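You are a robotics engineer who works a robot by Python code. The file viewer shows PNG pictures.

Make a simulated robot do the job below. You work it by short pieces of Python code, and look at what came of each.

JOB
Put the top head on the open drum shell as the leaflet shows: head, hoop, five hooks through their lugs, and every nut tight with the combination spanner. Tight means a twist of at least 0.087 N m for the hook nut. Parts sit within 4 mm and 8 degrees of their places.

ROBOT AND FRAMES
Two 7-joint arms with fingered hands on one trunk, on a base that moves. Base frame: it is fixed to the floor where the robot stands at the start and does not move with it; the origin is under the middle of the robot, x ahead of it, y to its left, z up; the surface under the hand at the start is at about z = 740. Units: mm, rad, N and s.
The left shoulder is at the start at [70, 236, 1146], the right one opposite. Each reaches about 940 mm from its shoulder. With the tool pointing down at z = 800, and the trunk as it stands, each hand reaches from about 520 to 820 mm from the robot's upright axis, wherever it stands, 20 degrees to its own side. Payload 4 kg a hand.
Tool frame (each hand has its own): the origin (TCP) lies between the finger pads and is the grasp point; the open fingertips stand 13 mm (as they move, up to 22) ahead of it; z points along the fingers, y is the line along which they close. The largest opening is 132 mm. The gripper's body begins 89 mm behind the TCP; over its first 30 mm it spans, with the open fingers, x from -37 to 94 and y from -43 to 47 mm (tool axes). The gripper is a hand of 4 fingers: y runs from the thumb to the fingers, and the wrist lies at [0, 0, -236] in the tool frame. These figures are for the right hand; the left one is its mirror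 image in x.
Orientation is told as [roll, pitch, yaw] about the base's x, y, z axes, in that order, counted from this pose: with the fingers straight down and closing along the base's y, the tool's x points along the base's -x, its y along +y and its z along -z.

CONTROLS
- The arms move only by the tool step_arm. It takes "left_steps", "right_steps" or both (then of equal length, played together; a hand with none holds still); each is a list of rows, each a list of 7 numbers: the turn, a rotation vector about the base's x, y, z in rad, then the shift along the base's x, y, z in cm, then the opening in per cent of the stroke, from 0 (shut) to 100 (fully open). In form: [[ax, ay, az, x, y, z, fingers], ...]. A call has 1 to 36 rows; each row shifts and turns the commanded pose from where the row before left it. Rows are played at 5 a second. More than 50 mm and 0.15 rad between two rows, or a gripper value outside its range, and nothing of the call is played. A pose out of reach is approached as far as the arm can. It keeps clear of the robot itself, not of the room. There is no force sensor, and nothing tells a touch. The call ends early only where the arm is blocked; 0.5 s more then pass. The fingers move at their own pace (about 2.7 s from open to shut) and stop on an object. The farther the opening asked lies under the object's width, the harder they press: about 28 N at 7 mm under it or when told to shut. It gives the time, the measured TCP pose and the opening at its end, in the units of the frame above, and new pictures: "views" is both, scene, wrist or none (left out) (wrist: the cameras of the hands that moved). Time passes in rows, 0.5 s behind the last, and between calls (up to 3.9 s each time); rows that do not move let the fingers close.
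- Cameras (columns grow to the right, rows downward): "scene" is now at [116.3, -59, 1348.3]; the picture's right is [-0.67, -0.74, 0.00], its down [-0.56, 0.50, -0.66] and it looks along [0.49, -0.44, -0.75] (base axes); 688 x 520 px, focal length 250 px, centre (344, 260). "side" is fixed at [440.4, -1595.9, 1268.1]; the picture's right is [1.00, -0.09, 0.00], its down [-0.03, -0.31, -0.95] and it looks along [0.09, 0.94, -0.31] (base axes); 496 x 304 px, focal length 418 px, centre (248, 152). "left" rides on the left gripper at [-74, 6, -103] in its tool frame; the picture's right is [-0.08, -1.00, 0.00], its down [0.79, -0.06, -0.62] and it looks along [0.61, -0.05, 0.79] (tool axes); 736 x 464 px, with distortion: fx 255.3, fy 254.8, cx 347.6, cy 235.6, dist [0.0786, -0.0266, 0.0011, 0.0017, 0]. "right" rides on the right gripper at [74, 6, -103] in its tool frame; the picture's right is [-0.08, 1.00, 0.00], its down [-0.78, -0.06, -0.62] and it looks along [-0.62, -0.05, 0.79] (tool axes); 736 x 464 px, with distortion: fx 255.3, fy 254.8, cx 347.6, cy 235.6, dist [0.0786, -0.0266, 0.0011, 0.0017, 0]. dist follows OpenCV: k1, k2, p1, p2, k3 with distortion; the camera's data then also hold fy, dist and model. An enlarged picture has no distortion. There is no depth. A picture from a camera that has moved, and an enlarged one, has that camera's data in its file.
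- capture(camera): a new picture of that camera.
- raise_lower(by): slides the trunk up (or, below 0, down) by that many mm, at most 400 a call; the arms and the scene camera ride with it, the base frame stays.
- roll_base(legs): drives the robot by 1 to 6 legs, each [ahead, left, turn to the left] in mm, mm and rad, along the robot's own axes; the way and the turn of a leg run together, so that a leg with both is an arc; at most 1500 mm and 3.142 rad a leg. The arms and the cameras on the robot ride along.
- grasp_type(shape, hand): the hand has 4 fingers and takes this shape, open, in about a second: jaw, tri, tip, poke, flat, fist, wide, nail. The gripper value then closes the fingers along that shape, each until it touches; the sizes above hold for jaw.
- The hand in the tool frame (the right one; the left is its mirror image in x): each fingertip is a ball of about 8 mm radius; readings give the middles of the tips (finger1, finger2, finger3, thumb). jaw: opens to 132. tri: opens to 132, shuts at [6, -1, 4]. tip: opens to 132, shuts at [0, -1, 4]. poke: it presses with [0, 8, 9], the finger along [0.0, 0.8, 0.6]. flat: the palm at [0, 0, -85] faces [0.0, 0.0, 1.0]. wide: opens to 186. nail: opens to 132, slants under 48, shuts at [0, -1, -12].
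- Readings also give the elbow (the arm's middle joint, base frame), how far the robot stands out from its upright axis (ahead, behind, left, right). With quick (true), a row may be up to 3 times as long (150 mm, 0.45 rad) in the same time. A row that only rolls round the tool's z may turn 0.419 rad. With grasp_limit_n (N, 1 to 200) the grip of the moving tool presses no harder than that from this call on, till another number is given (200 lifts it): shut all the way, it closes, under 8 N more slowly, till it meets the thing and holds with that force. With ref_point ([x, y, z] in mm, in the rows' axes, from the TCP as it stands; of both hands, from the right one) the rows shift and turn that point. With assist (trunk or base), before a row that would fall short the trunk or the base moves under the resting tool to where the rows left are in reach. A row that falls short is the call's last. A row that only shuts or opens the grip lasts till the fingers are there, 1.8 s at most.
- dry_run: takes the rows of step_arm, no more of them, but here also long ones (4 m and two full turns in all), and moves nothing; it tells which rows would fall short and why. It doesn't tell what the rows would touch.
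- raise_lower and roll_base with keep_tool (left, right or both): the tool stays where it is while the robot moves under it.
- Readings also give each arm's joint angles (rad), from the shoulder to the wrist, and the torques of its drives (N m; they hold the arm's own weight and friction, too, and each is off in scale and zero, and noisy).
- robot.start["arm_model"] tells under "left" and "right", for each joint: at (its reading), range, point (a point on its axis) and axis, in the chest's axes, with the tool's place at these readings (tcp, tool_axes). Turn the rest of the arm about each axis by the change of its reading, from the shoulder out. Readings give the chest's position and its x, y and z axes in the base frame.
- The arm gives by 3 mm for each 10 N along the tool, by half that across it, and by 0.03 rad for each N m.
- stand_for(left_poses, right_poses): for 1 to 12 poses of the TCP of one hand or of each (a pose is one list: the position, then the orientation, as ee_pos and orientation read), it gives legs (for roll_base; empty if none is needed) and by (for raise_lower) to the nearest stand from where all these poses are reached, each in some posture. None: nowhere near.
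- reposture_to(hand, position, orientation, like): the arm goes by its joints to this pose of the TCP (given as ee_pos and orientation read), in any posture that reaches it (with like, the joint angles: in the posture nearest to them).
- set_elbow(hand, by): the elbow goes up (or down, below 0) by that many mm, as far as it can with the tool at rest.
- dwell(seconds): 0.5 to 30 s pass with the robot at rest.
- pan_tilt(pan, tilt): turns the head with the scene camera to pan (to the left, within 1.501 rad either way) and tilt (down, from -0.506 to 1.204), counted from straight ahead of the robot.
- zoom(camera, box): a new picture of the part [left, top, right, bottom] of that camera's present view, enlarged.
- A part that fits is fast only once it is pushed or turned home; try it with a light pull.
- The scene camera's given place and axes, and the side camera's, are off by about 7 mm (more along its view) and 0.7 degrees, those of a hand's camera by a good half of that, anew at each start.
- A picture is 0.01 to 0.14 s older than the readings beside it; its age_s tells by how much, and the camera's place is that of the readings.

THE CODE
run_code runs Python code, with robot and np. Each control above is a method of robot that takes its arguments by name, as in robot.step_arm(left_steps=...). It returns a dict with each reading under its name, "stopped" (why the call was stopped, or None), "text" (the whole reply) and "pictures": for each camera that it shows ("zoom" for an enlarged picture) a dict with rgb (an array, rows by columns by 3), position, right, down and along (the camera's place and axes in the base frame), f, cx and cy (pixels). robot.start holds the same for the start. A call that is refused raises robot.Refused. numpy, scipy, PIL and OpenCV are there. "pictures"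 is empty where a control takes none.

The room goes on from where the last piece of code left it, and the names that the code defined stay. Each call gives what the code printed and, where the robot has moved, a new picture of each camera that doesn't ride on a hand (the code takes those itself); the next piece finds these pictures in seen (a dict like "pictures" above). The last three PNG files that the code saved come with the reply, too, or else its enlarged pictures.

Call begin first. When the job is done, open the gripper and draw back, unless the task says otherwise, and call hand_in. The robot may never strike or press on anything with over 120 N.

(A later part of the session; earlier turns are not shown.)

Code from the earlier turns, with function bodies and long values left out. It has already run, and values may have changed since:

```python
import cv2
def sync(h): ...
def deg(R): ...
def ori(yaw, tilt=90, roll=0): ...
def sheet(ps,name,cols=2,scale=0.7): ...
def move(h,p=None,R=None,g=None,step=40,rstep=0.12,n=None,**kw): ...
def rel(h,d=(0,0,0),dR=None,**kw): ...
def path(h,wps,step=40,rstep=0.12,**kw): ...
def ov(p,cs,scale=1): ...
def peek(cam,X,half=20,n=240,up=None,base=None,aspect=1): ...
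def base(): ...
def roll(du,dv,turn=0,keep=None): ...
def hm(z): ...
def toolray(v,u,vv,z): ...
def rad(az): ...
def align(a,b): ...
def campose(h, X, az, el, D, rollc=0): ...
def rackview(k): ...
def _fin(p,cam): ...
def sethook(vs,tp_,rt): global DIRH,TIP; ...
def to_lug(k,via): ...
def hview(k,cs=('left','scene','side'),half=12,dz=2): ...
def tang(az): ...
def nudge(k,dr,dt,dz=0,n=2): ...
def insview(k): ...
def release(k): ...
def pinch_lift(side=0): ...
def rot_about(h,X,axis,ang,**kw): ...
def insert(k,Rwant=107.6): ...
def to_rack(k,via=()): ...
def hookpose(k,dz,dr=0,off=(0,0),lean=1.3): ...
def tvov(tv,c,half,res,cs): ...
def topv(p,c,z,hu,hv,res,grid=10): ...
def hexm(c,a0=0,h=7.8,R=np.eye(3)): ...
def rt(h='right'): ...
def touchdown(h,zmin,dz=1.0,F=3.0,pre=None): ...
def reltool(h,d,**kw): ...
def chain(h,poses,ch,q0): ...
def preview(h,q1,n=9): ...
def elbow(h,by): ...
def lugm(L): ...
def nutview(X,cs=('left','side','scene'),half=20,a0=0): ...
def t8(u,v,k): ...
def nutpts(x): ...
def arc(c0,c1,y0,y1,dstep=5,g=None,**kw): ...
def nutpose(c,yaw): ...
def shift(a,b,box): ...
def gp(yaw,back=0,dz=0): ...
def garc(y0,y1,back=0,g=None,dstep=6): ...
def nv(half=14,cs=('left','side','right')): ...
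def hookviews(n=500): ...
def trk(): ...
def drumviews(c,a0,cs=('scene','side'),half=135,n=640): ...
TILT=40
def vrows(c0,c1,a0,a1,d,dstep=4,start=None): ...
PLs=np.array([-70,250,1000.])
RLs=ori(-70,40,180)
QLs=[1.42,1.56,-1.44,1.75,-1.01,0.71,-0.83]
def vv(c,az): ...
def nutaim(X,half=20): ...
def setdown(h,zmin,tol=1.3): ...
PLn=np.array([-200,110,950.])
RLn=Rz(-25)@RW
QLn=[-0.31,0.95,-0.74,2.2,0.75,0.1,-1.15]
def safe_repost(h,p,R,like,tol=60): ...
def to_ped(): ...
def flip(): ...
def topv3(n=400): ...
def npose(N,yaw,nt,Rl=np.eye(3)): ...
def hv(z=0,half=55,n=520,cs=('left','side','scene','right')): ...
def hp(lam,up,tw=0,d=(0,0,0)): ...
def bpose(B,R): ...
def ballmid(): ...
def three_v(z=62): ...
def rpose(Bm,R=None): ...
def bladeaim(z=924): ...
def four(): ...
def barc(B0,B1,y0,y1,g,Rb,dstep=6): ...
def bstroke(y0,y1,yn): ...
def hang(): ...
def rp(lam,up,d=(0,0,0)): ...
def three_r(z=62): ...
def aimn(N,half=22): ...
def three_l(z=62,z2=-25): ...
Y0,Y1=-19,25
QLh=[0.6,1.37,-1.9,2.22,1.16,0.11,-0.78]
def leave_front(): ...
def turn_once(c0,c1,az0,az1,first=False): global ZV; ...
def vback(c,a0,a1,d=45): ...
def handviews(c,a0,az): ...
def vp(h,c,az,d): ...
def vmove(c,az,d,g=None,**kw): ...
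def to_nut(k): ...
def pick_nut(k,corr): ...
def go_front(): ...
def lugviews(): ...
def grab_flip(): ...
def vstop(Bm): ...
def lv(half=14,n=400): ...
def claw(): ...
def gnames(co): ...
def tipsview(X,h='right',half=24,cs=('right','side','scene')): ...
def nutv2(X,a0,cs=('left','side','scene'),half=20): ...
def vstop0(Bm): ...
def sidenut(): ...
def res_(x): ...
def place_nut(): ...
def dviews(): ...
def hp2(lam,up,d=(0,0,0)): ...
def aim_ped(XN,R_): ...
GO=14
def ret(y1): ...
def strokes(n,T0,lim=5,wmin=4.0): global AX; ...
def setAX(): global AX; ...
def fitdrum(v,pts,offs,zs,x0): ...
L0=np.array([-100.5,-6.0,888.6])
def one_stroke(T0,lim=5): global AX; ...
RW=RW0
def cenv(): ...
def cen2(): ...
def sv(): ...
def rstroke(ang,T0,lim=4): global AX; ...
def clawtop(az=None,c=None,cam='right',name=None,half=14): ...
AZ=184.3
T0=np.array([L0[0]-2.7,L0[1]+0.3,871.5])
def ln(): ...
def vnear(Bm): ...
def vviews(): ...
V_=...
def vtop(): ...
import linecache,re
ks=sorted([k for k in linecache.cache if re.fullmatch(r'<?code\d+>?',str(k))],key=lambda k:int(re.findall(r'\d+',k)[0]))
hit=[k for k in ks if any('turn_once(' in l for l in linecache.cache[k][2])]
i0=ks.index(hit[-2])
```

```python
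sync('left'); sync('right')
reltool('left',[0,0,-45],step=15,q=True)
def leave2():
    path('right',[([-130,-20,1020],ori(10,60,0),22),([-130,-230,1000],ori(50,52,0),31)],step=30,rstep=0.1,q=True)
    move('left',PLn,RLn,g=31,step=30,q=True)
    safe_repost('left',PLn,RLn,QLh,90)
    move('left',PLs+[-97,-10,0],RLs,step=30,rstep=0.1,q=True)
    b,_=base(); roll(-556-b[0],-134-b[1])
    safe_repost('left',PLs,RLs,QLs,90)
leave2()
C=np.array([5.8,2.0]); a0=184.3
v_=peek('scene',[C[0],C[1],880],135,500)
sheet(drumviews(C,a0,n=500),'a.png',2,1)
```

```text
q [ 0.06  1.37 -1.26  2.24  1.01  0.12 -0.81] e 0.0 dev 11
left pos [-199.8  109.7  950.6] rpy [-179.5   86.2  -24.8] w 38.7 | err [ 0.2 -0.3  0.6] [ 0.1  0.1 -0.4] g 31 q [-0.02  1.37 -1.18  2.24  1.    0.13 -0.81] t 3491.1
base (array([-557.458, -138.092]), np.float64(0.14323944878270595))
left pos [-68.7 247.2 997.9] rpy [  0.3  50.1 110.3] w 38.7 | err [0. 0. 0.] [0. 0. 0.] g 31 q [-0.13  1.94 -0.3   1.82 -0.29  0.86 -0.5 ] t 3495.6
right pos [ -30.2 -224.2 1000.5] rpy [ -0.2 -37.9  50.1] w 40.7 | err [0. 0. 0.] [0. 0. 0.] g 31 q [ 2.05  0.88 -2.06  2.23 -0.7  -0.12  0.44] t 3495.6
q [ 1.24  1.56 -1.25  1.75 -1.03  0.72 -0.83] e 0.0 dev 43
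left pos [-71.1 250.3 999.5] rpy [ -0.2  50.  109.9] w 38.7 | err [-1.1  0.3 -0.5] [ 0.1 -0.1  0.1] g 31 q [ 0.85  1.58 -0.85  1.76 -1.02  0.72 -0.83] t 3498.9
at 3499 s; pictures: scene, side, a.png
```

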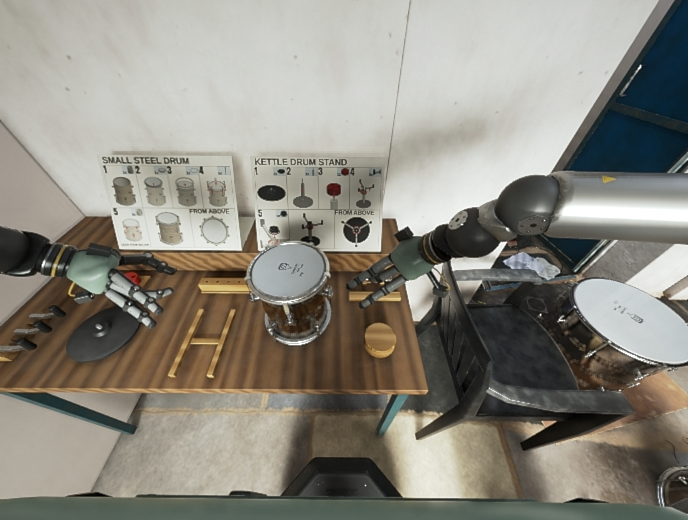

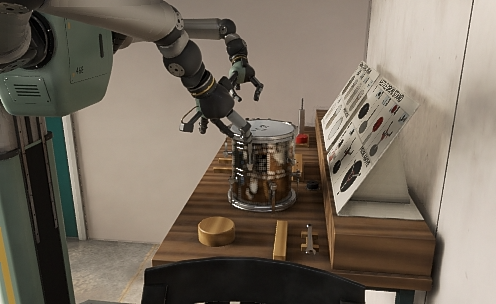

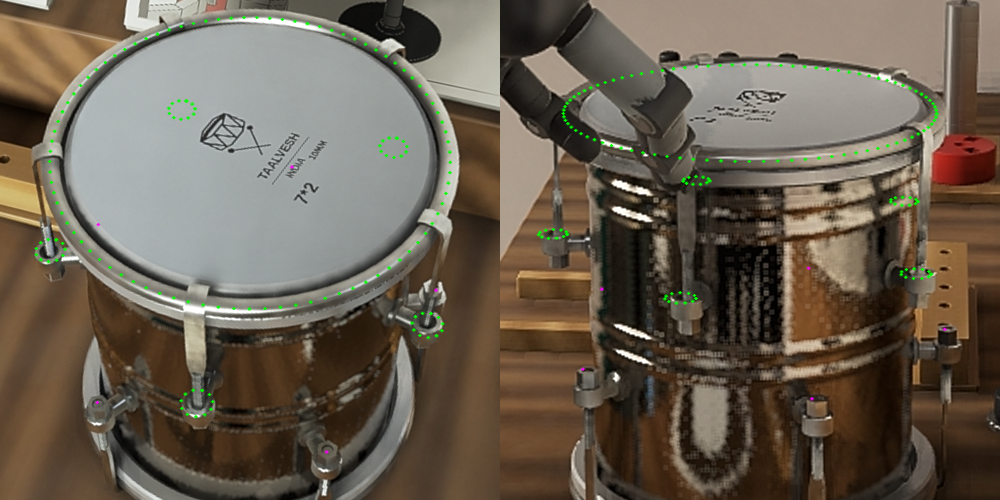

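```python
MODE={'left':'shut','right':'V'}; ZV=852.
C=np.array([6.3,2.0]); a0=184.6
vmove(C,110,70,step=30,rstep=0.1,grasp_limit_n=200,q=True)
vmove(C,110,45,n=4,q=True)
vback(C,110,75)
vmove(C,75,12,step=12)
sheet(handviews(C,a0,75),'a.png',2,1)
```

```text
left pos [ 34.5 109.7 855.3] rpy [-0.1 49.9 74.8] w 0.0 | err [ 0.  -1.6 -2. ] [ 0.1 -0.1 -0.2] g 0 q [ 1.45  0.61 -1.92  0.78 -1.26  1.09 -1.66] t 3507.8
right pos [ -22.6 -102.3  855.3] rpy [  0.1 -50.   75.3] w 40.7 | err [-0.1 -0.8  0.5] [0.  0.1 0.3] g 31 q [ 1.5   0.65 -2.04  1.84 -0.23 -0.   -0.24] t 3507.8
at 3508 s; pictures: scene, side, a.png
```

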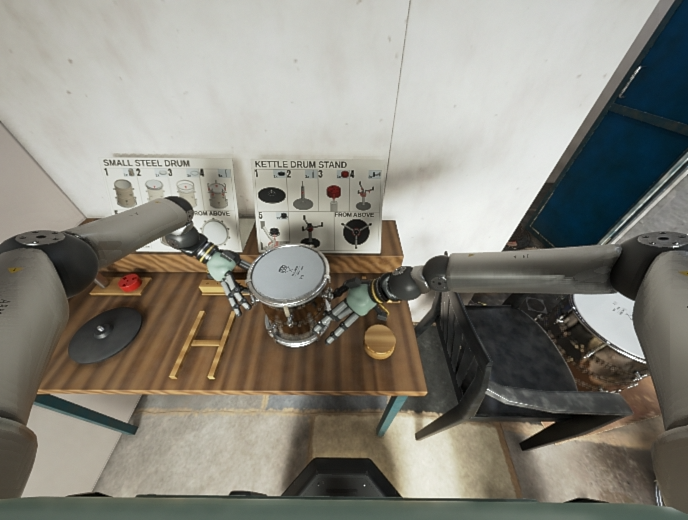

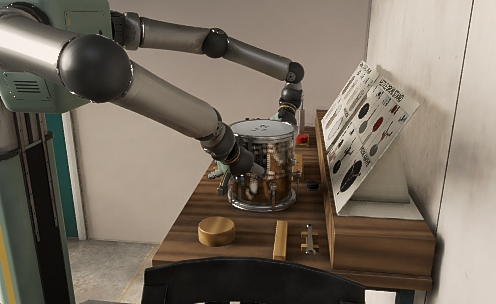

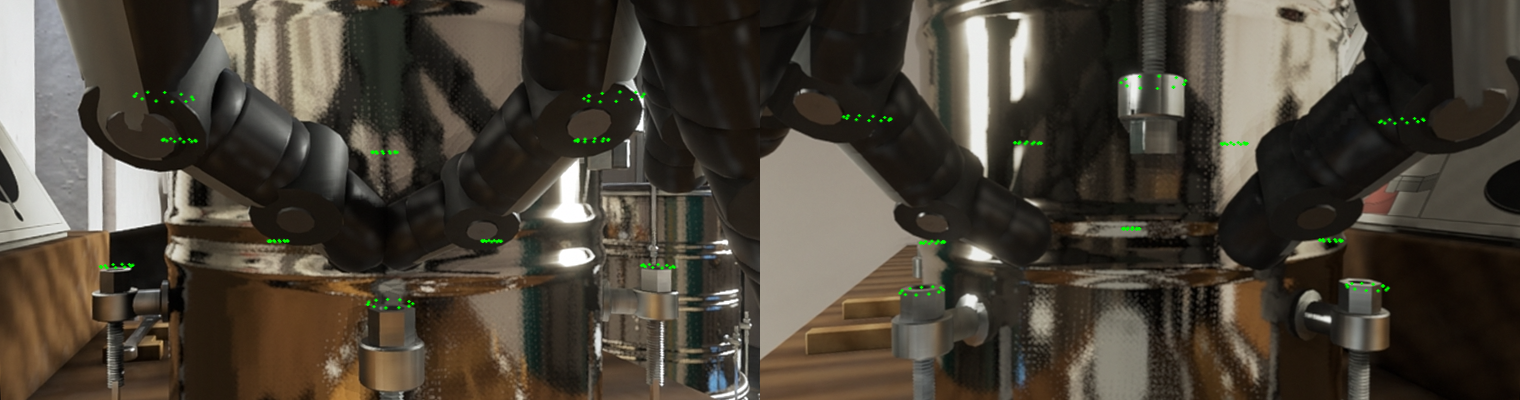

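```python
C1=np.array([5.0,2.3])
ims=turn_once(C,C1,75,113); vback(C1,113,76)
sheet(ims,'v.png',2,0.7)
C=C1.copy(); a0=148.5
v_=peek('scene',[C[0],C[1],880],135,500)
sheet(drumviews(C,a0,n=500)+handviews(C,a0,76),'m.png',2,1)
```

```text
at 3522 s; pictures: scene, side, v.png, m.png
```

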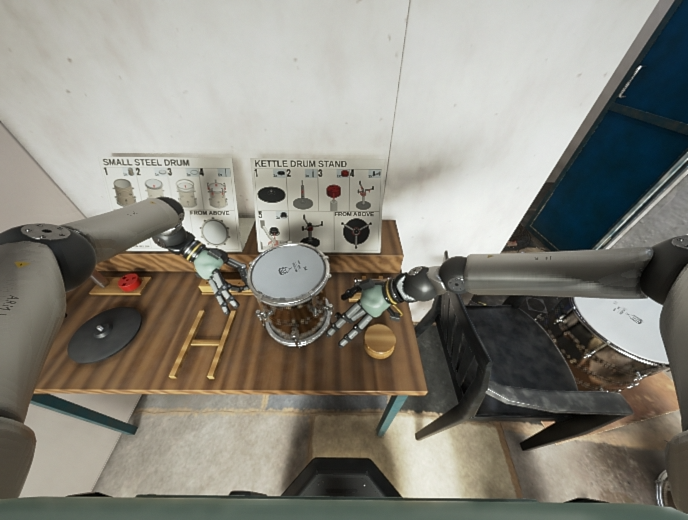

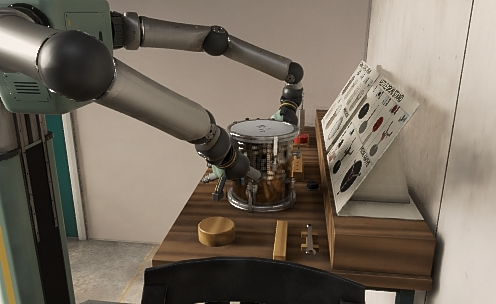

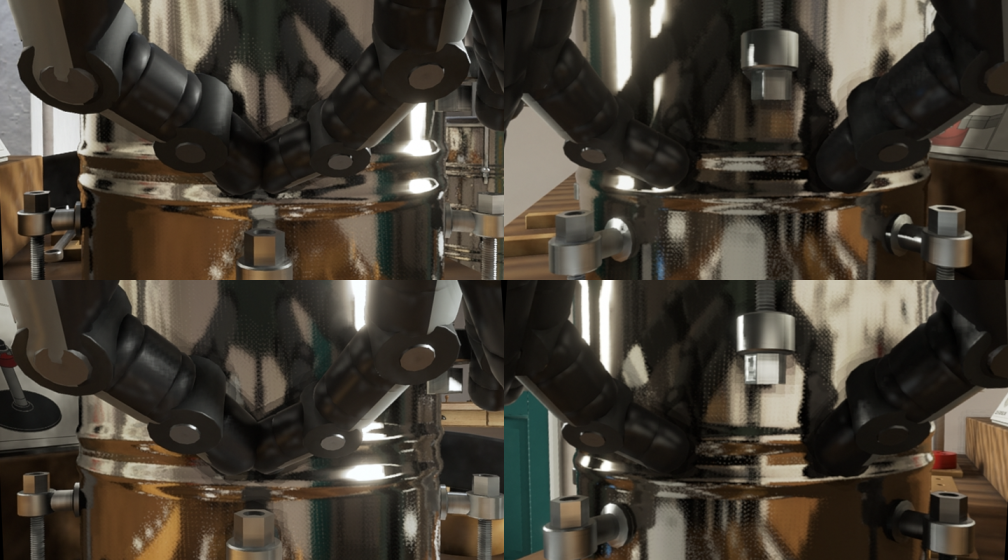

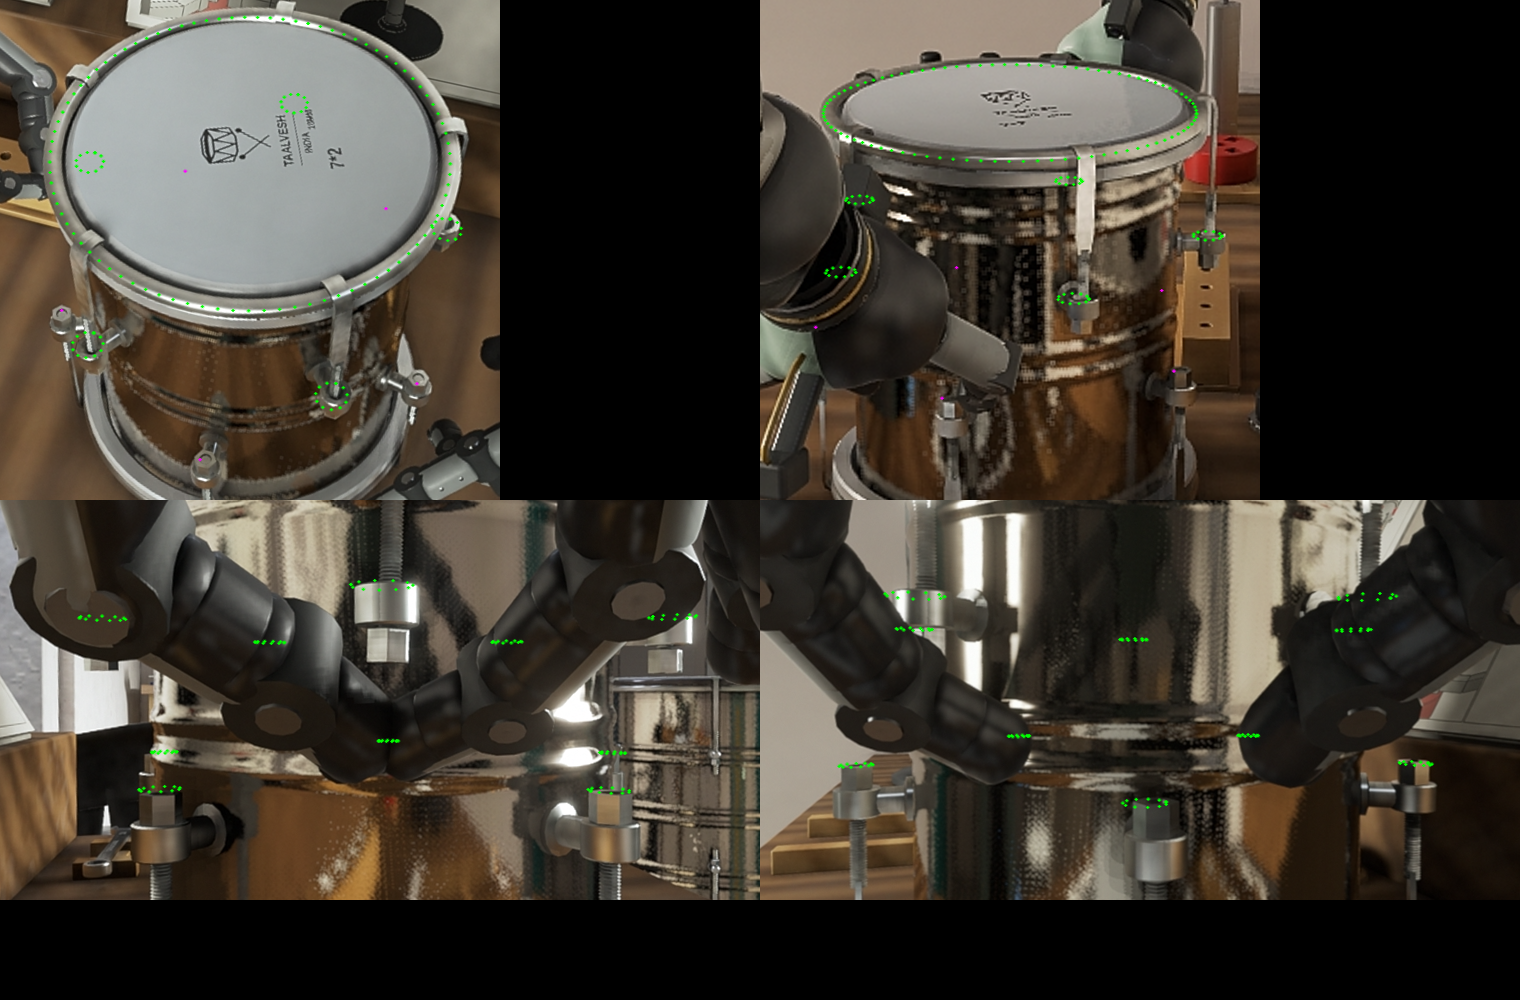

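```python
MODE={'left':'V','right':'shut'}; ZV=852.; C=np.array([6.0,2.0]); a0=149.5
vmove(C,77,45,n=8,grasp_limit_n=200,q=True)
C1=np.array([4.5,2.3])
ims=turn_once(C,C1,77,112)
C=np.array([5.5,2.0]); a0=183.5
v_=peek('scene',[C[0],C[1],880],135,500)
sheet(ims,'v.png',2,0.6)
sheet(drumviews(C,a0,n=500)+handviews(C,a0,112),'m.png',2,1)
```

```text
at 3536 s; pictures: scene, side, v.png, m.png
```

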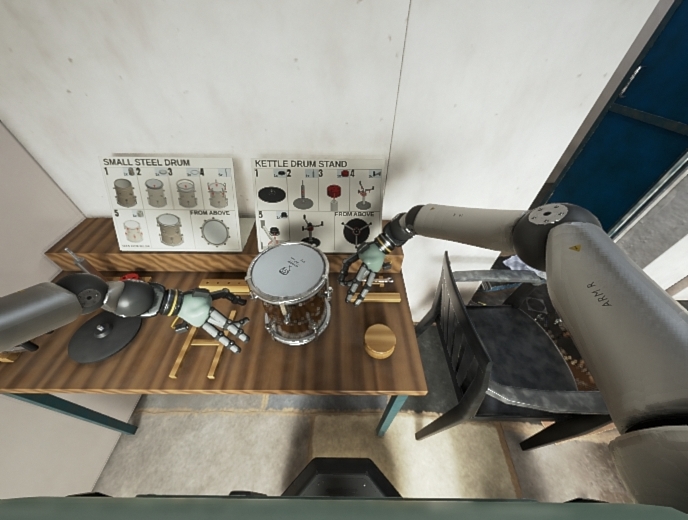

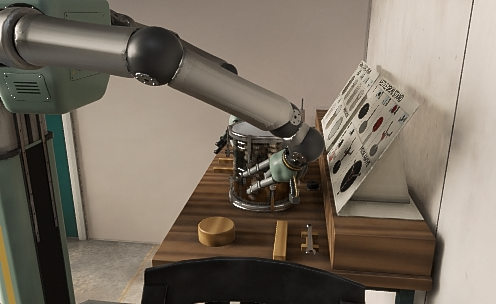

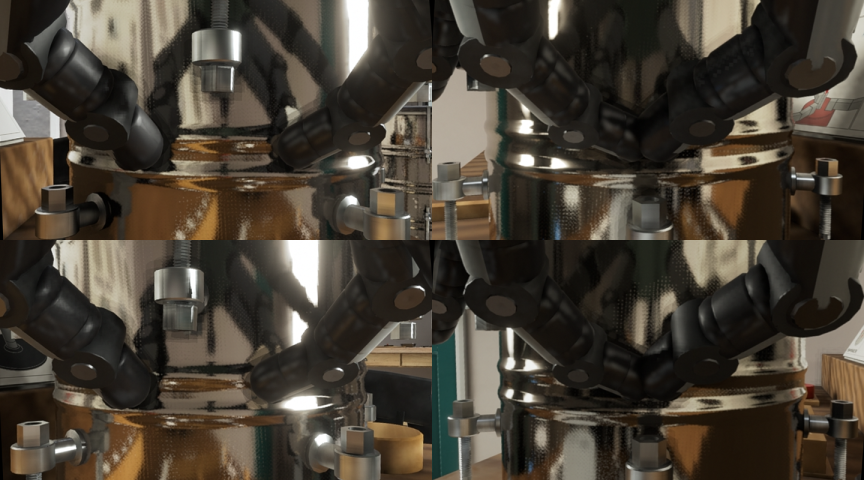

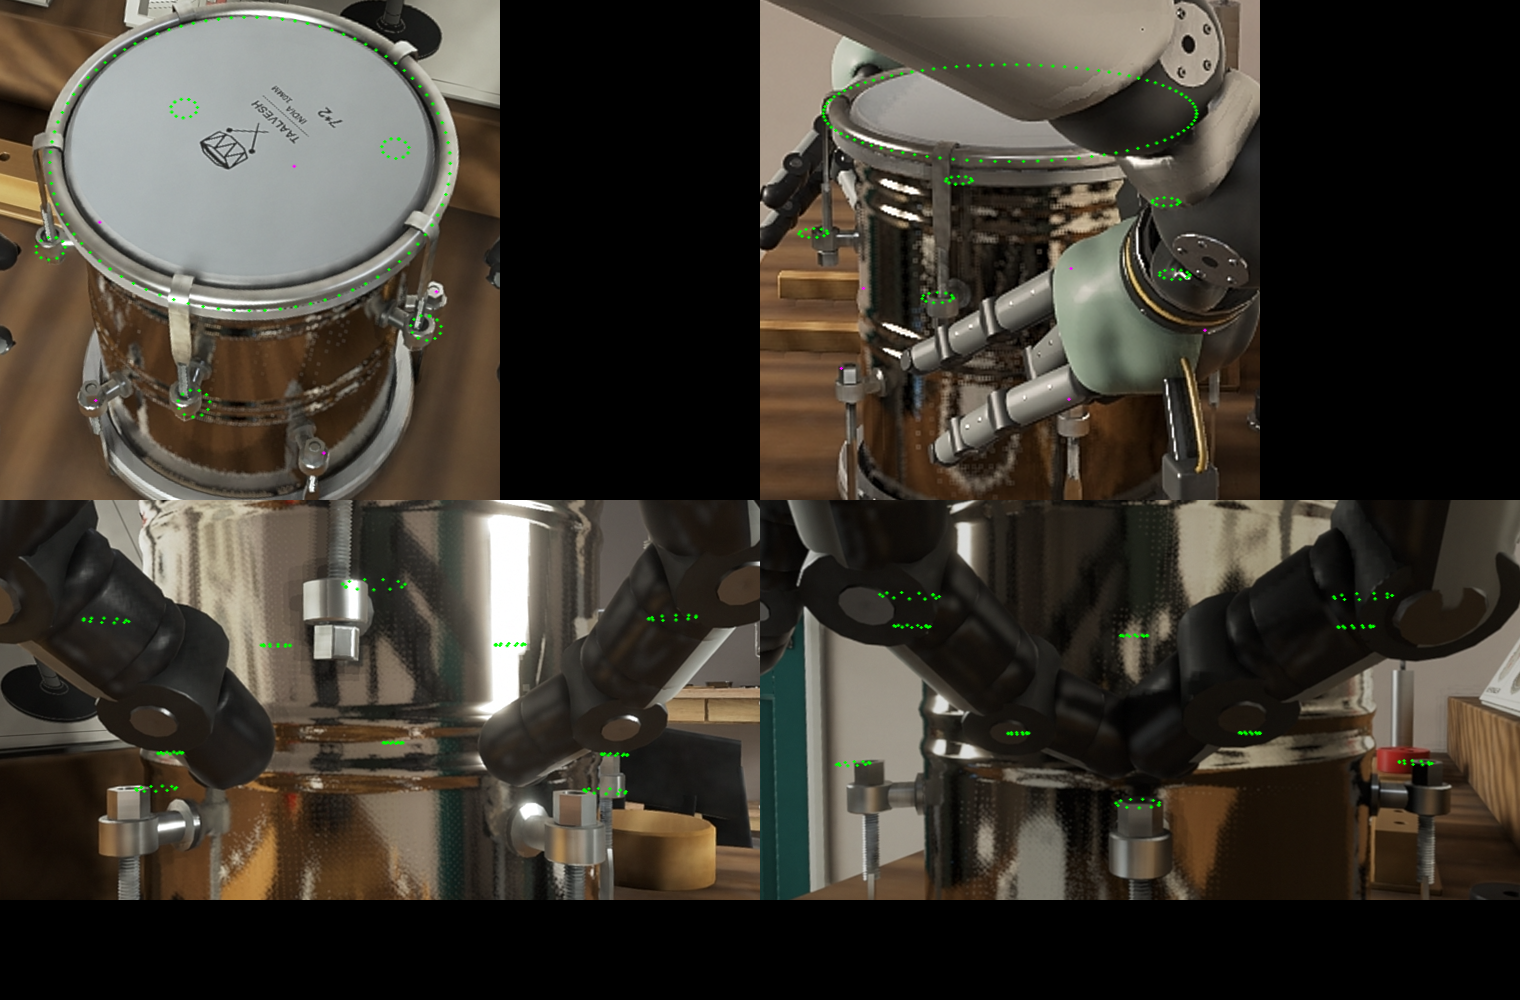

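```python
C,a0=fitdrum(v_,[(49,237),(185,397),(422,323),(90,392),(313,451)],[0,72,144,36,108],[888.6,888.6,888.6,835,835],[8,3,181])
def front2():
    vmove(C,112,75,n=3,q=True)
    rel('right',[0,0,70],step=30,q=True)
    move('right',[-20,-260,960],ori(90,60),g=22,step=30,q=True); move('right',[10,-290,1030],ori(55,55),step=30,rstep=0.1,q=True)
    rel('left',[-20,10,50],step=30,q=True)
    b,_=base(); roll(-654-b[0],-146-b[1])
    move('left',PLn,RLn,g=15,step=30,rstep=0.1,q=True); safe_repost('left',PLn,RLn,QLn,90)
    move('left',[-175,0,880],RW,step=30,q=True)
    path('right',[([-150,-120,1020],ori(25,55,0),22),([-140,-20,1005],ori(8,60,0),30)],step=30,rstep=0.1,q=True)
    move('right',*rpose([L0[0]+25,L0[1],992],ori(AZ-180,72,0)),g=45,step=15,rstep=0.08)
L0=np.r_[C,888.6]+rad(a0)*106.3; AZ=a0; CC=C.copy(); print(L0)
front2()
def fviews(): return [ov(peek(c_,L0+[0,0,-8],16,400),lugm(L0)) for c_ in ('left','side')]+[cv2.resize(clawtop(),(400,400))]+[ov(peek('left',L0+[0,0,30],55,400),[[L0+[0,0,z] for z in range(-20,80,10)]]),ov(peek('side',L0+[0,0,30],55,400),[[L0+[0,0,z] for z in range(-20,80,10)]]),peek('side',np.r_[CC,945]+[-94,0,0],22,400),peek('side',np.r_[CC,945]+[94,0,0],22,400),ov(peek('right',L0+[0,0,30],45,400),[[L0+[0,0,z] for z in range(-20,80,10)]])]
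sheet(fviews(),'a.png',4,1)
```

```text
[  8.3   4.2 109.9] [-1.1 -0.3  0.8  0.2 -2.1  0.7  0.6  0.1  1.8 -0.8]
[-27.87  104.198 888.6  ]
base (array([-655.955, -142.841]), np.float64(-0.028647889756541187))
left pos [-174.7  164.5  903.7] rpy [  0.1  50.  111.9] w 40.1 | err [0. 0. 0.] [0. 0. 0.] g 31 q [ 0.9   1.52 -1.23  1.92 -0.64  0.48 -0.7 ] t 3544.4
right pos [ -88.1 -297.5 1029.6] rpy [ -0.1 -35.3  54.6] w 28.8 | err [0. 0. 0.] [0. 0. 0.] g 22 q [ 2.07  0.98 -2.02  2.04 -0.8   0.16  0.18] t 3544.4
q [-0.28  1.33 -0.88  2.24  0.92  0.14 -0.82] e 0.0 dev 8
left pos [-199.7  109.6  950.4] rpy [-178.9   86.2  -23.9] w 18.8 | err [ 0.3 -0.4  0.4] [0.1 0.1 0. ] g 15 q [-0.26  1.34 -0.92  2.23  0.94  0.15 -0.82] t 3549.5
Traceback (most recent call last):
  File "code416", line 13, in <module>
    front2()
    ~~~~~~^^
  File "code416", line 11, in front2
    move('right',*rpose([L0[0]+25,L0[1],992],ori(AZ-180,72,0)),g=45,step=15,rstep=0.08)
    ~~~~^^^^^^^^^^^^^^^^^^^^^^^^^^^^^^^^^^^^^^^^^^^^^^^^^^^^^^^^^^^^^^^^^^^^^^^^^^^^^^^
  File "code15", line 26, in move
    return play({h:rows},{h:new},**kw)
  File "code15", line 13, in play
    raise Trouble('dry: '+d['text'][:500])
Trouble: dry: right hand would fall short: row 6, 7, 8, 9, 10, 11, 12, 13, 14, 15, 16, 17, 18 (row 6: the arm would meet the robot's body; short by 11.0 mm and 0.07 rad; no clear posture reaches the last pose from here; it does with the base 212.0 mm ahead and 212.0 to the left; with assist the robot looks for a place from which the rows are in reach)
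right fingertips at the last pose, as now bent (base frame): [[710.0, -308.0, 1000.0], [639.0, -344.0, 990.0], [716.0, -351.0, 1014.0], [582.0, -350.0, 992.0]]
at 3554 s; pictures: scene, side
```

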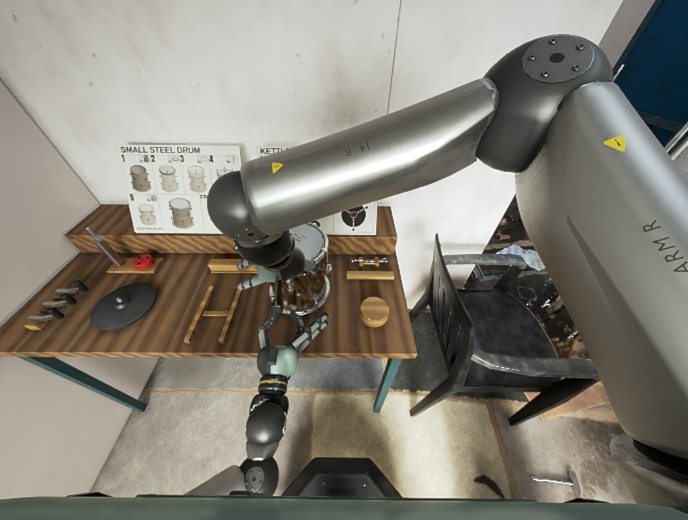

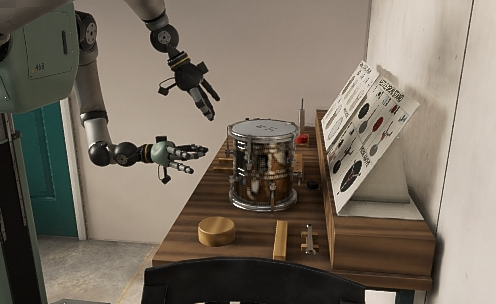

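```python
a0=a0+72; L0=np.r_[C,888.6]+rad(a0)*106.3; AZ=a0; CC=C.copy(); print(L0,a0)
move('right',*rpose([L0[0]+25,L0[1],992],ori(AZ-180,72,0)),g=45,step=15,rstep=0.08)
def fviews(): return [ov(peek(c_,L0+[0,0,-8],16,400),lugm(L0)) for c_ in ('left','side')]+[cv2.resize(clawtop(),(400,400))]+[ov(peek('left',L0+[0,0,30],55,400),[[L0+[0,0,z] for z in range(-20,80,10)]]),ov(peek('side',L0+[0,0,30],55,400),[[L0+[0,0,z] for z in range(-20,80,10)]]),peek('side',np.r_[CC,945]+[-94,0,0],22,400),peek('side',np.r_[CC,945]+[94,0,0],22,400),ov(peek('right',L0+[0,0,30],45,400),[[L0+[0,0,z] for z in range(-20,80,10)]])]
sheet(fviews(),'a.png',4,1)
```

```text
[-97.954   0.737 888.6  ] 181.88615358342065
right pos [-74.2   0.5 995.9] rpy [ -0.2 -17.9   2.1] w 58.2 | err [ 0.1 -1.2 -0.3] [-0.2  0.1  0.1] g 45 q [ 1.96 -0.26 -1.9   1.21 -1.26  0.19  1.45] t 3555.9
at 3556 s; pictures: scene, side, a.png
```

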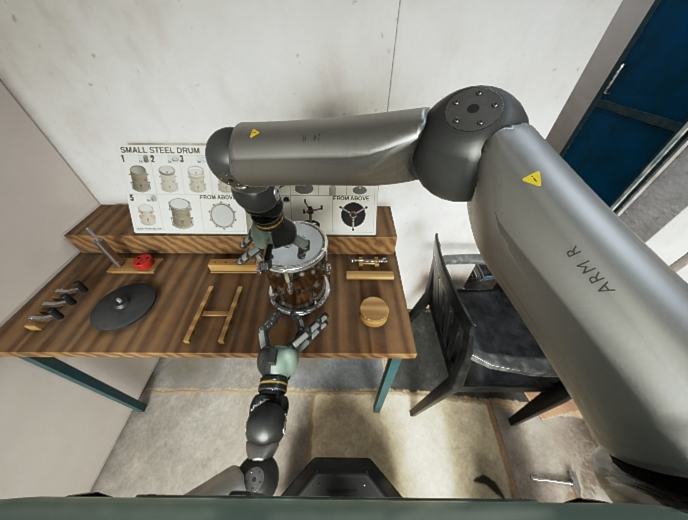

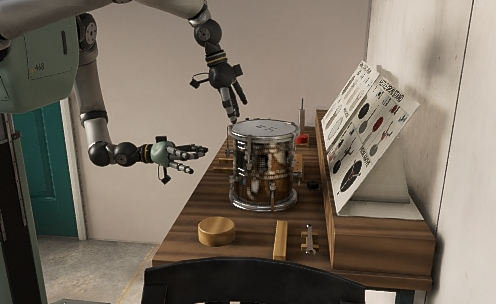

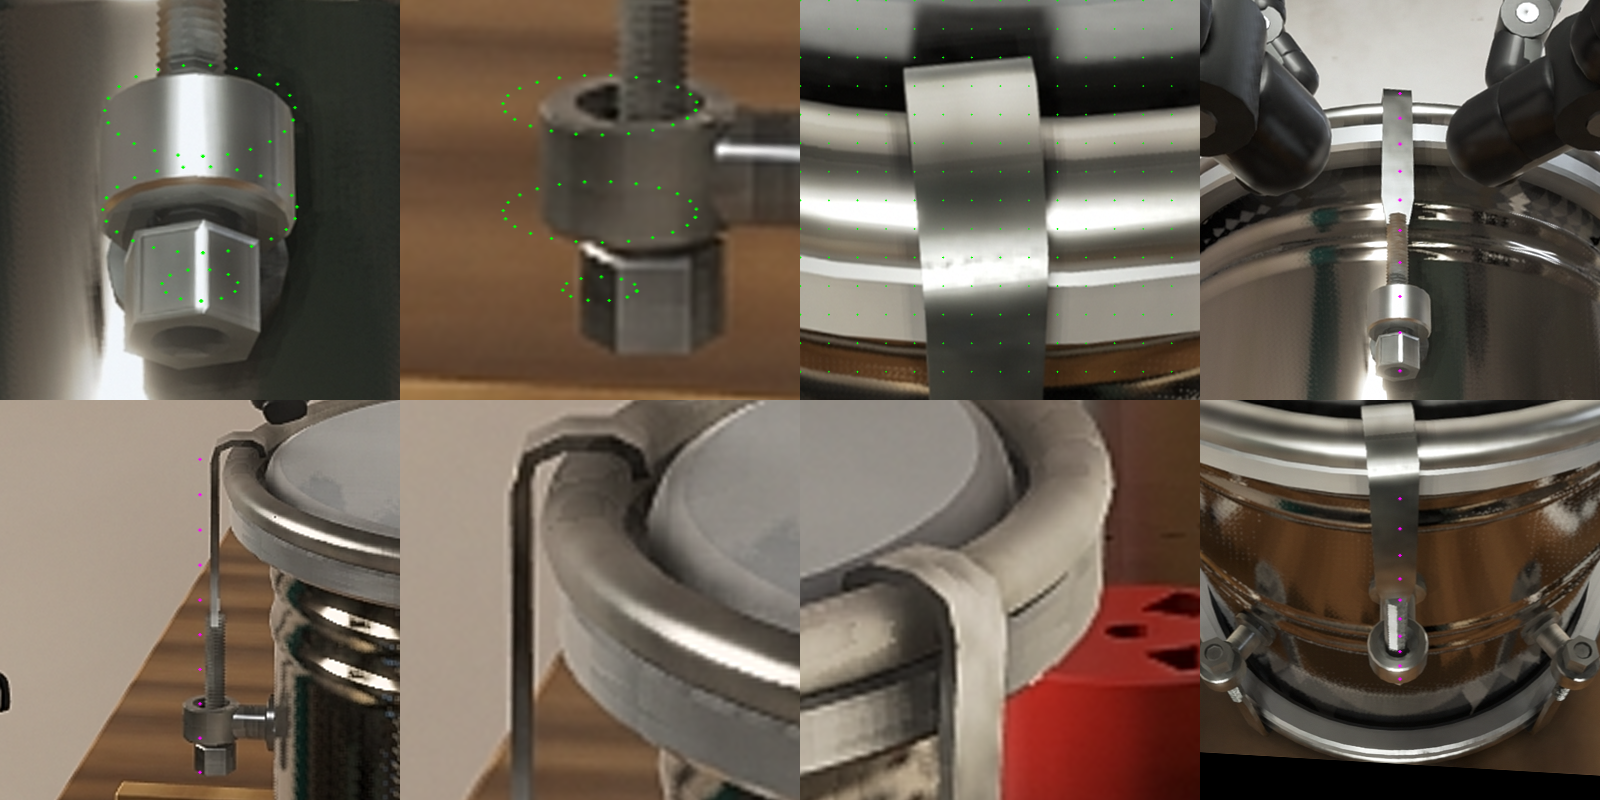

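```python
L0=np.array([-95.5,0.9,888.6]); CC=np.array([10.8,4.3])
vnear([-106,-0.6,953]); V_=vviews()
sync('left'); AX=np.array([L0[0]+1.5,L0[1]-0.5,871.0])
path('left',[(*gp(Y0,40),GO),(*gp(Y0,12),GO),(*gp(Y0,4),GO),(*gp(Y0),GO,2),(None,None,GO,1)],step=12)
sheet(V_+[ln(),peek('side',L0+[0,0,-10],16,560)],'a.png',4,0.8)
```

```text
right pos [-108.2   -0.1  957.8] rpy [  0.2 -35.    2. ] w 0.2 | err [ 0.4 -0.4  1.2] [0.1 0.1 0.2] g 0 q [ 1.96 -0.26 -1.95  1.59 -1.23 -0.23  1.82] t 3559.9
left pos [-97.4  -1.7 870. ] rpy [174.9  86.2 -24. ] w 19.3 | err [ 1.  -2.3 -0.5] [-0.2  0.3  0.1] g 14 q [ 0.02  0.74 -0.94  1.9   0.7   0.   -1.06] t 3563.2
at 3563 s; pictures: scene, side, a.png
```

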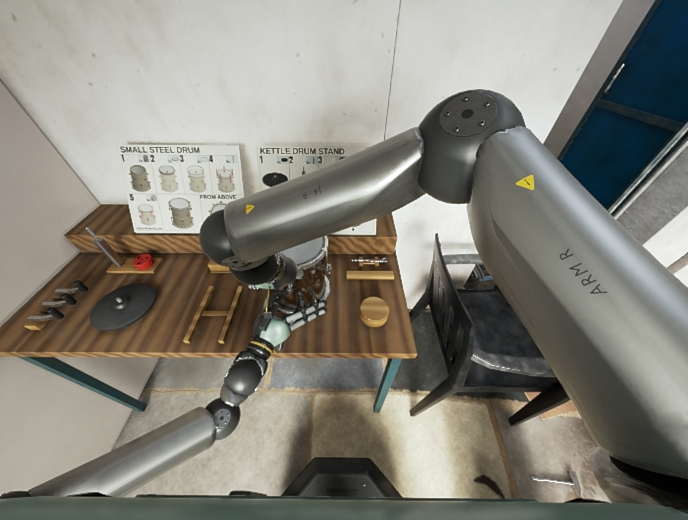

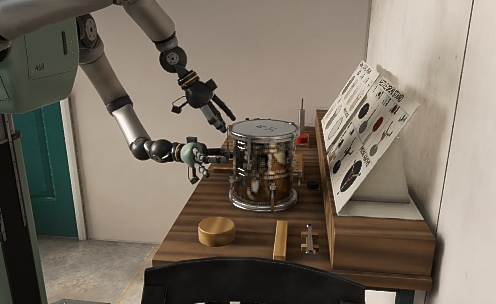

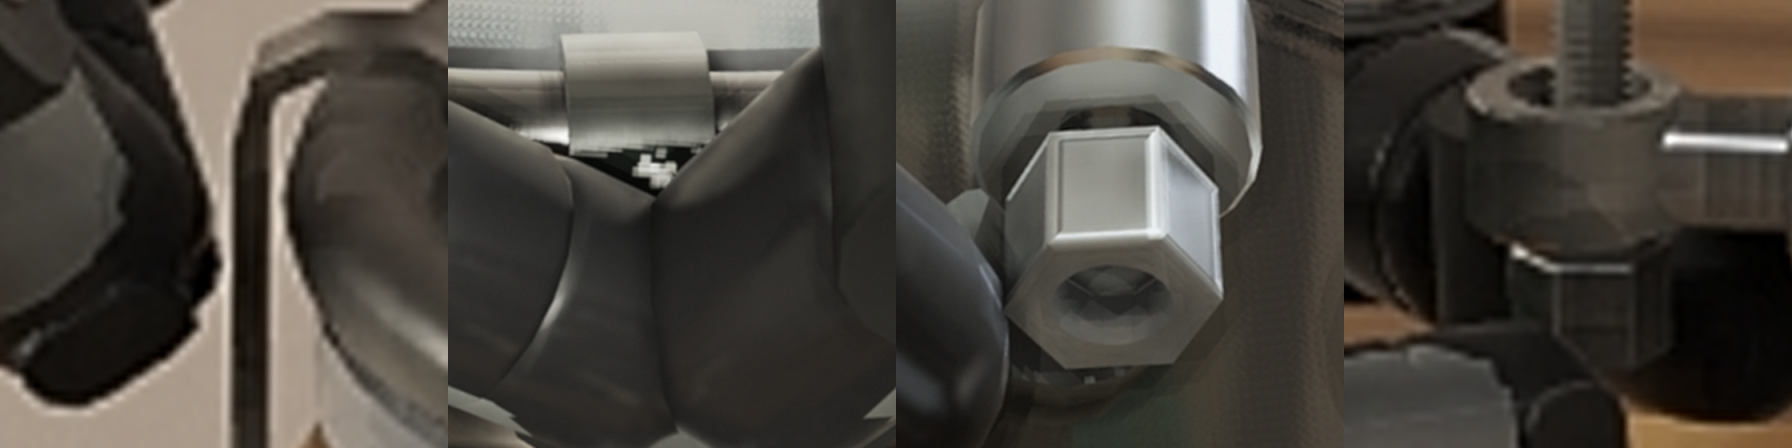

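```python
rel('right',[2.5,0,0],n=2,q=True); AX=AX+[0,1.5,0]; path('left',[(*gp(Y0),GO,1)],q=True); V_=vviews()+[ln()]
T0=np.array([L0[0]-2.3,L0[1]+0.3,871.0])
strokes(6,T0,lim=4,wmin=2); V_+=vviews()+[ln()]
sheet(V_,'a.png',3,0.7)
```

```text
w [4.3, 4.7, 7.4, 6.1, 3.9, 6.1] zend [870.8, 871.3, 870.7, 870.8, 871.4, 870.5] mean e [0.3 0.4 0.7] AX [-93.2   2.8 875.3]
at 3606 s; pictures: scene, side, a.png
```

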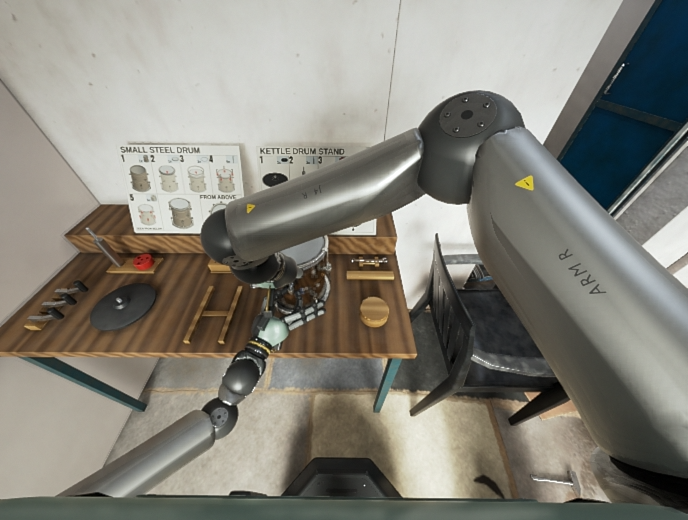

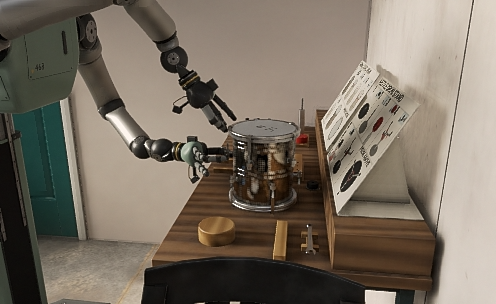

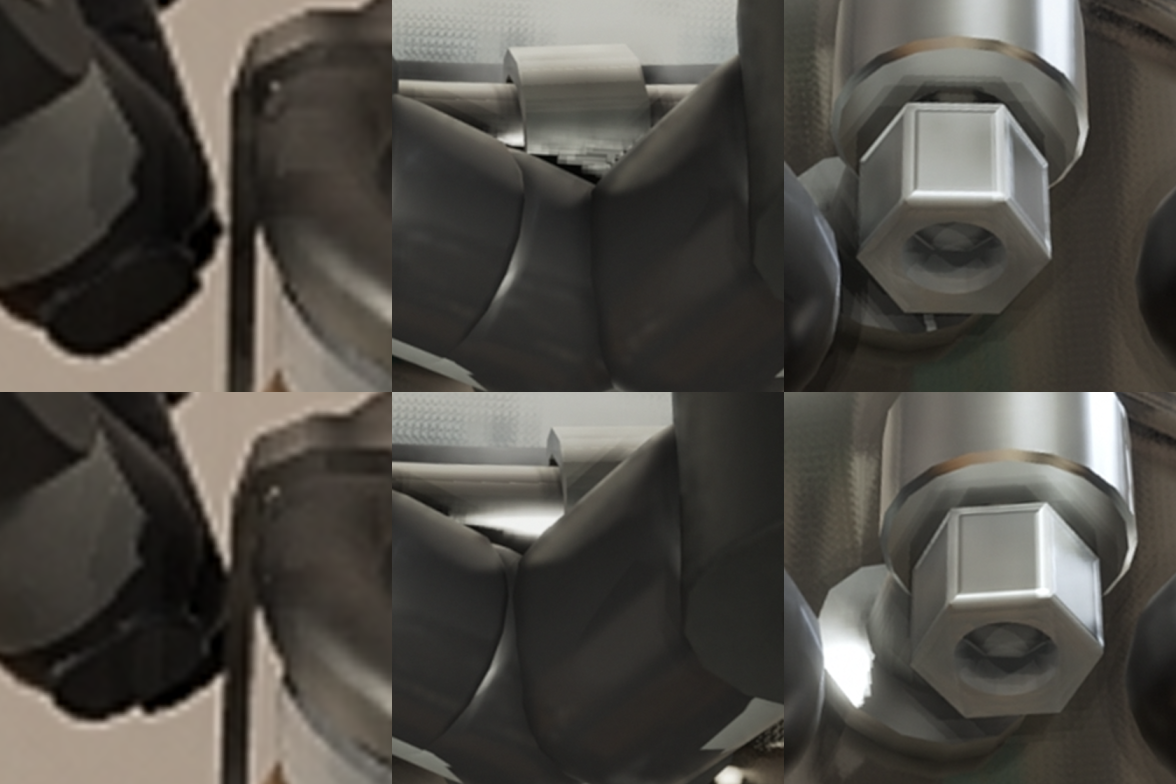

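```python
rel('right',[-6,0,0],n=2,g=10,q=True); move('right',g=2,n=3,q=True); rel('right',[3,0,0],n=2); V_=vviews()
rel('right',[1.5,0,0],n=2); V_+=vviews()
sheet(V_,'a.png',4,0.8)
```

```text
right pos [-109.2   -0.1  958.4] rpy [  0.1 -35.    2.1] w 3.9 | err [-0.1 -0.4  1.8] [0.1 0.1 0.3] g 2 q [ 1.95 -0.26 -1.95  1.59 -1.24 -0.24  1.83] t 3609.4
right pos [-107.9    0.2  957.1] rpy [  0.1 -35.    2.1] w 3.9 | err [-0.4 -0.1  0.5] [0.1 0.1 0.3] g 2 q [ 1.95 -0.26 -1.95  1.59 -1.23 -0.24  1.82] t 3609.8
at 3610 s; pictures: scene, side, a.png
```

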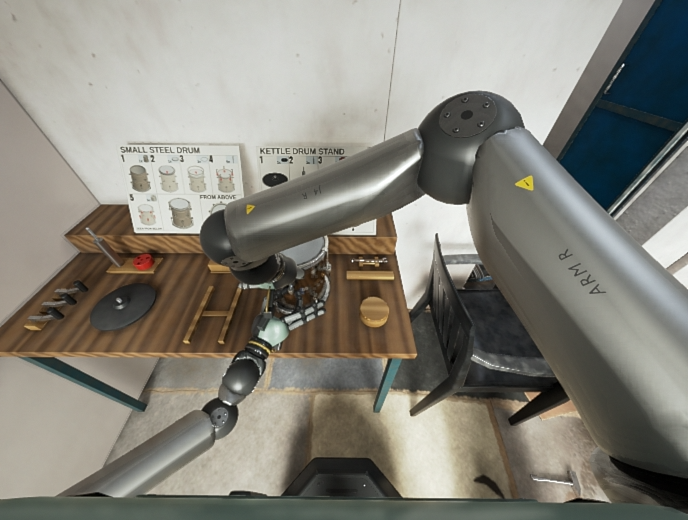

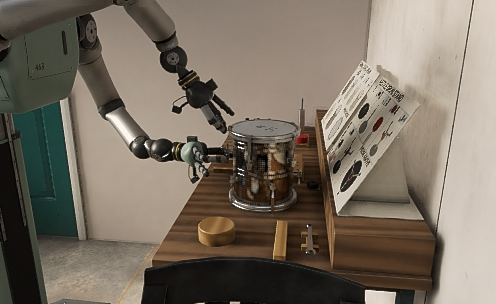

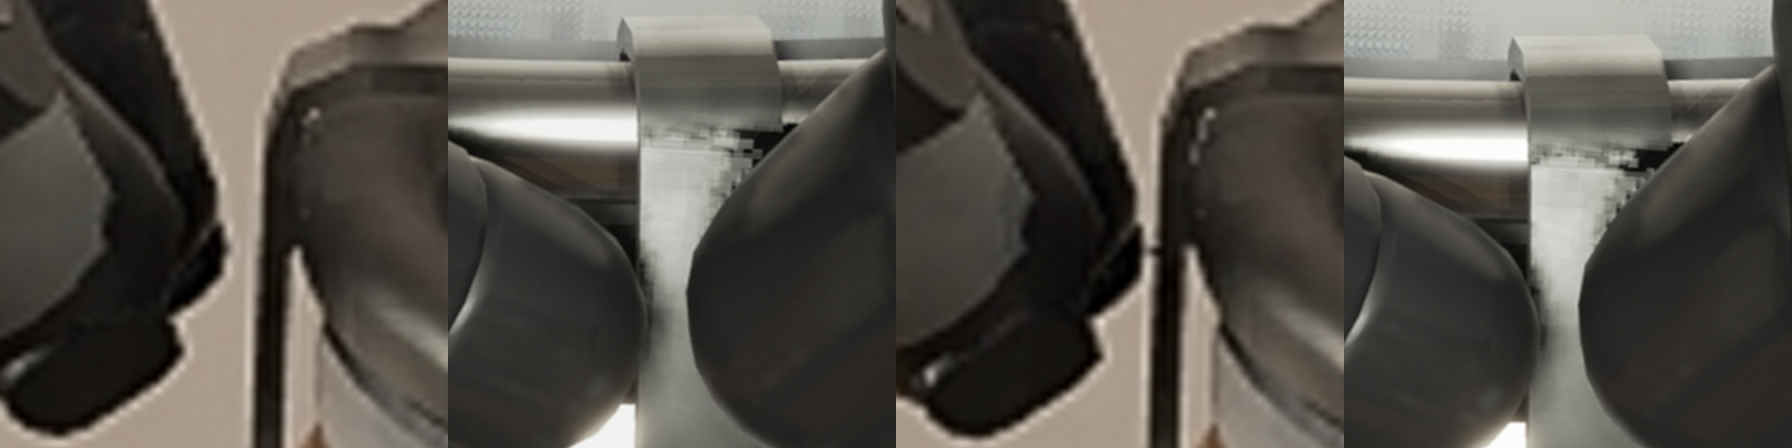

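```python
rel('right',[0,-2.8,0],n=2,q=True); rel('right',[3.5,0,0],n=3); V_=vviews()
rel('right',[0.8,2.8,0],n=3); V_+=vviews()
sheet(V_,'a.png',4,0.8)
```

```text
right pos [-105.5   -3.2  956.6] rpy [ -0.  -35.    2.1] w 3.9 | err [-1.5 -0.7 -0. ] [ 0.  -0.   0.2] g 2 q [ 1.95 -0.25 -1.95  1.59 -1.23 -0.24  1.81] t 3611.6
right pos [-103.1    0.3  957.9] rpy [  0.1 -35.    2.1] w 3.9 | err [0.1 0.  1.3] [ 0.1 -0.   0.3] g 2 q [ 1.95 -0.26 -1.95  1.57 -1.23 -0.24  1.81] t 3612.5
at 3612 s; pictures: scene, side, a.png
```

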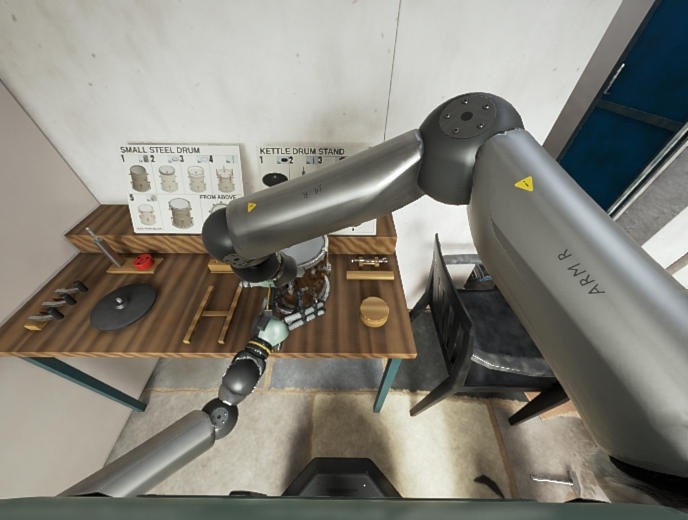

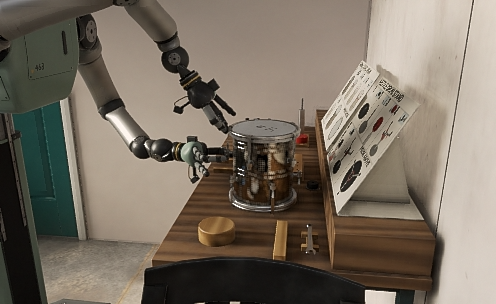

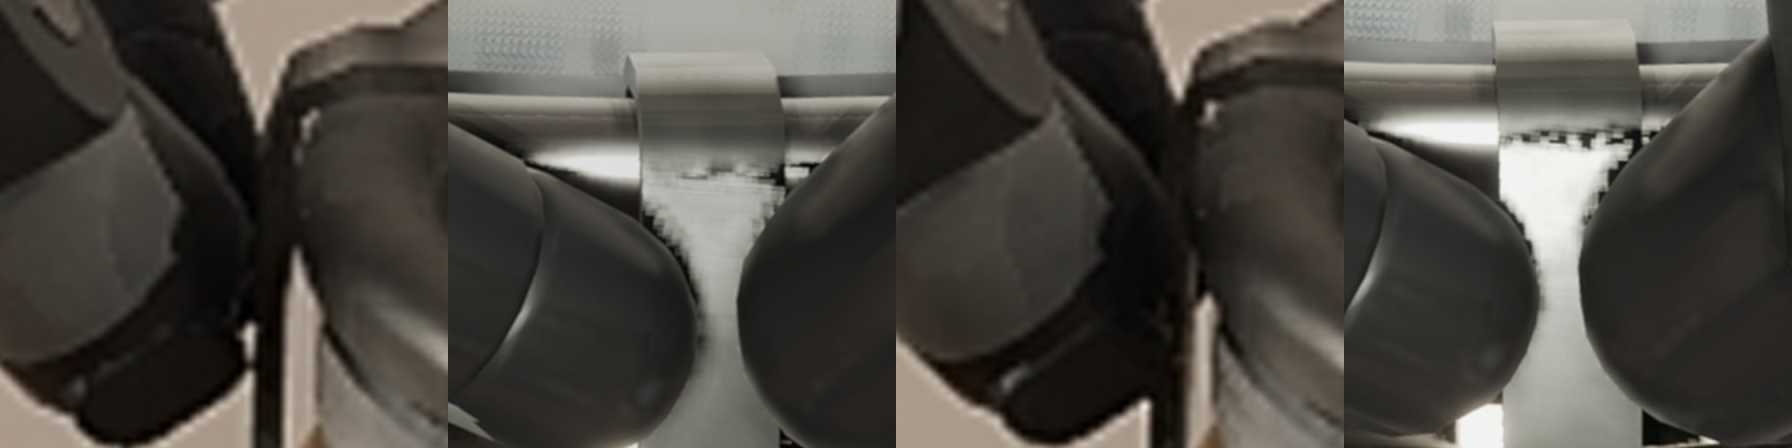

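```python
V_=[]
for k_ in range(2):
    strokes(6,T0,lim=4,wmin=2); V_+=vviews()+[ln(),peek('side',L0+[0,0,-10],14,560)]
sheet(V_,'a.png',4,0.7)
```

```text
narrow
w [4.4, 3.5, 5.0, 0.7] zend [870.8, 871.7, 870.0, 870.8] mean e [ 0.6 -0.5  0.5] AX [-92.4   2.  877.7]
w [2.4, 4.2, 6.0, 7.4, 6.6, 5.0] zend [870.5, 871.3, 872.4, 870.0, 870.5, 871.2] mean e [-0.5 -0.1  0.4] AX [-93.5   1.8 881. ]
at 3684 s; pictures: scene, side, a.png
```

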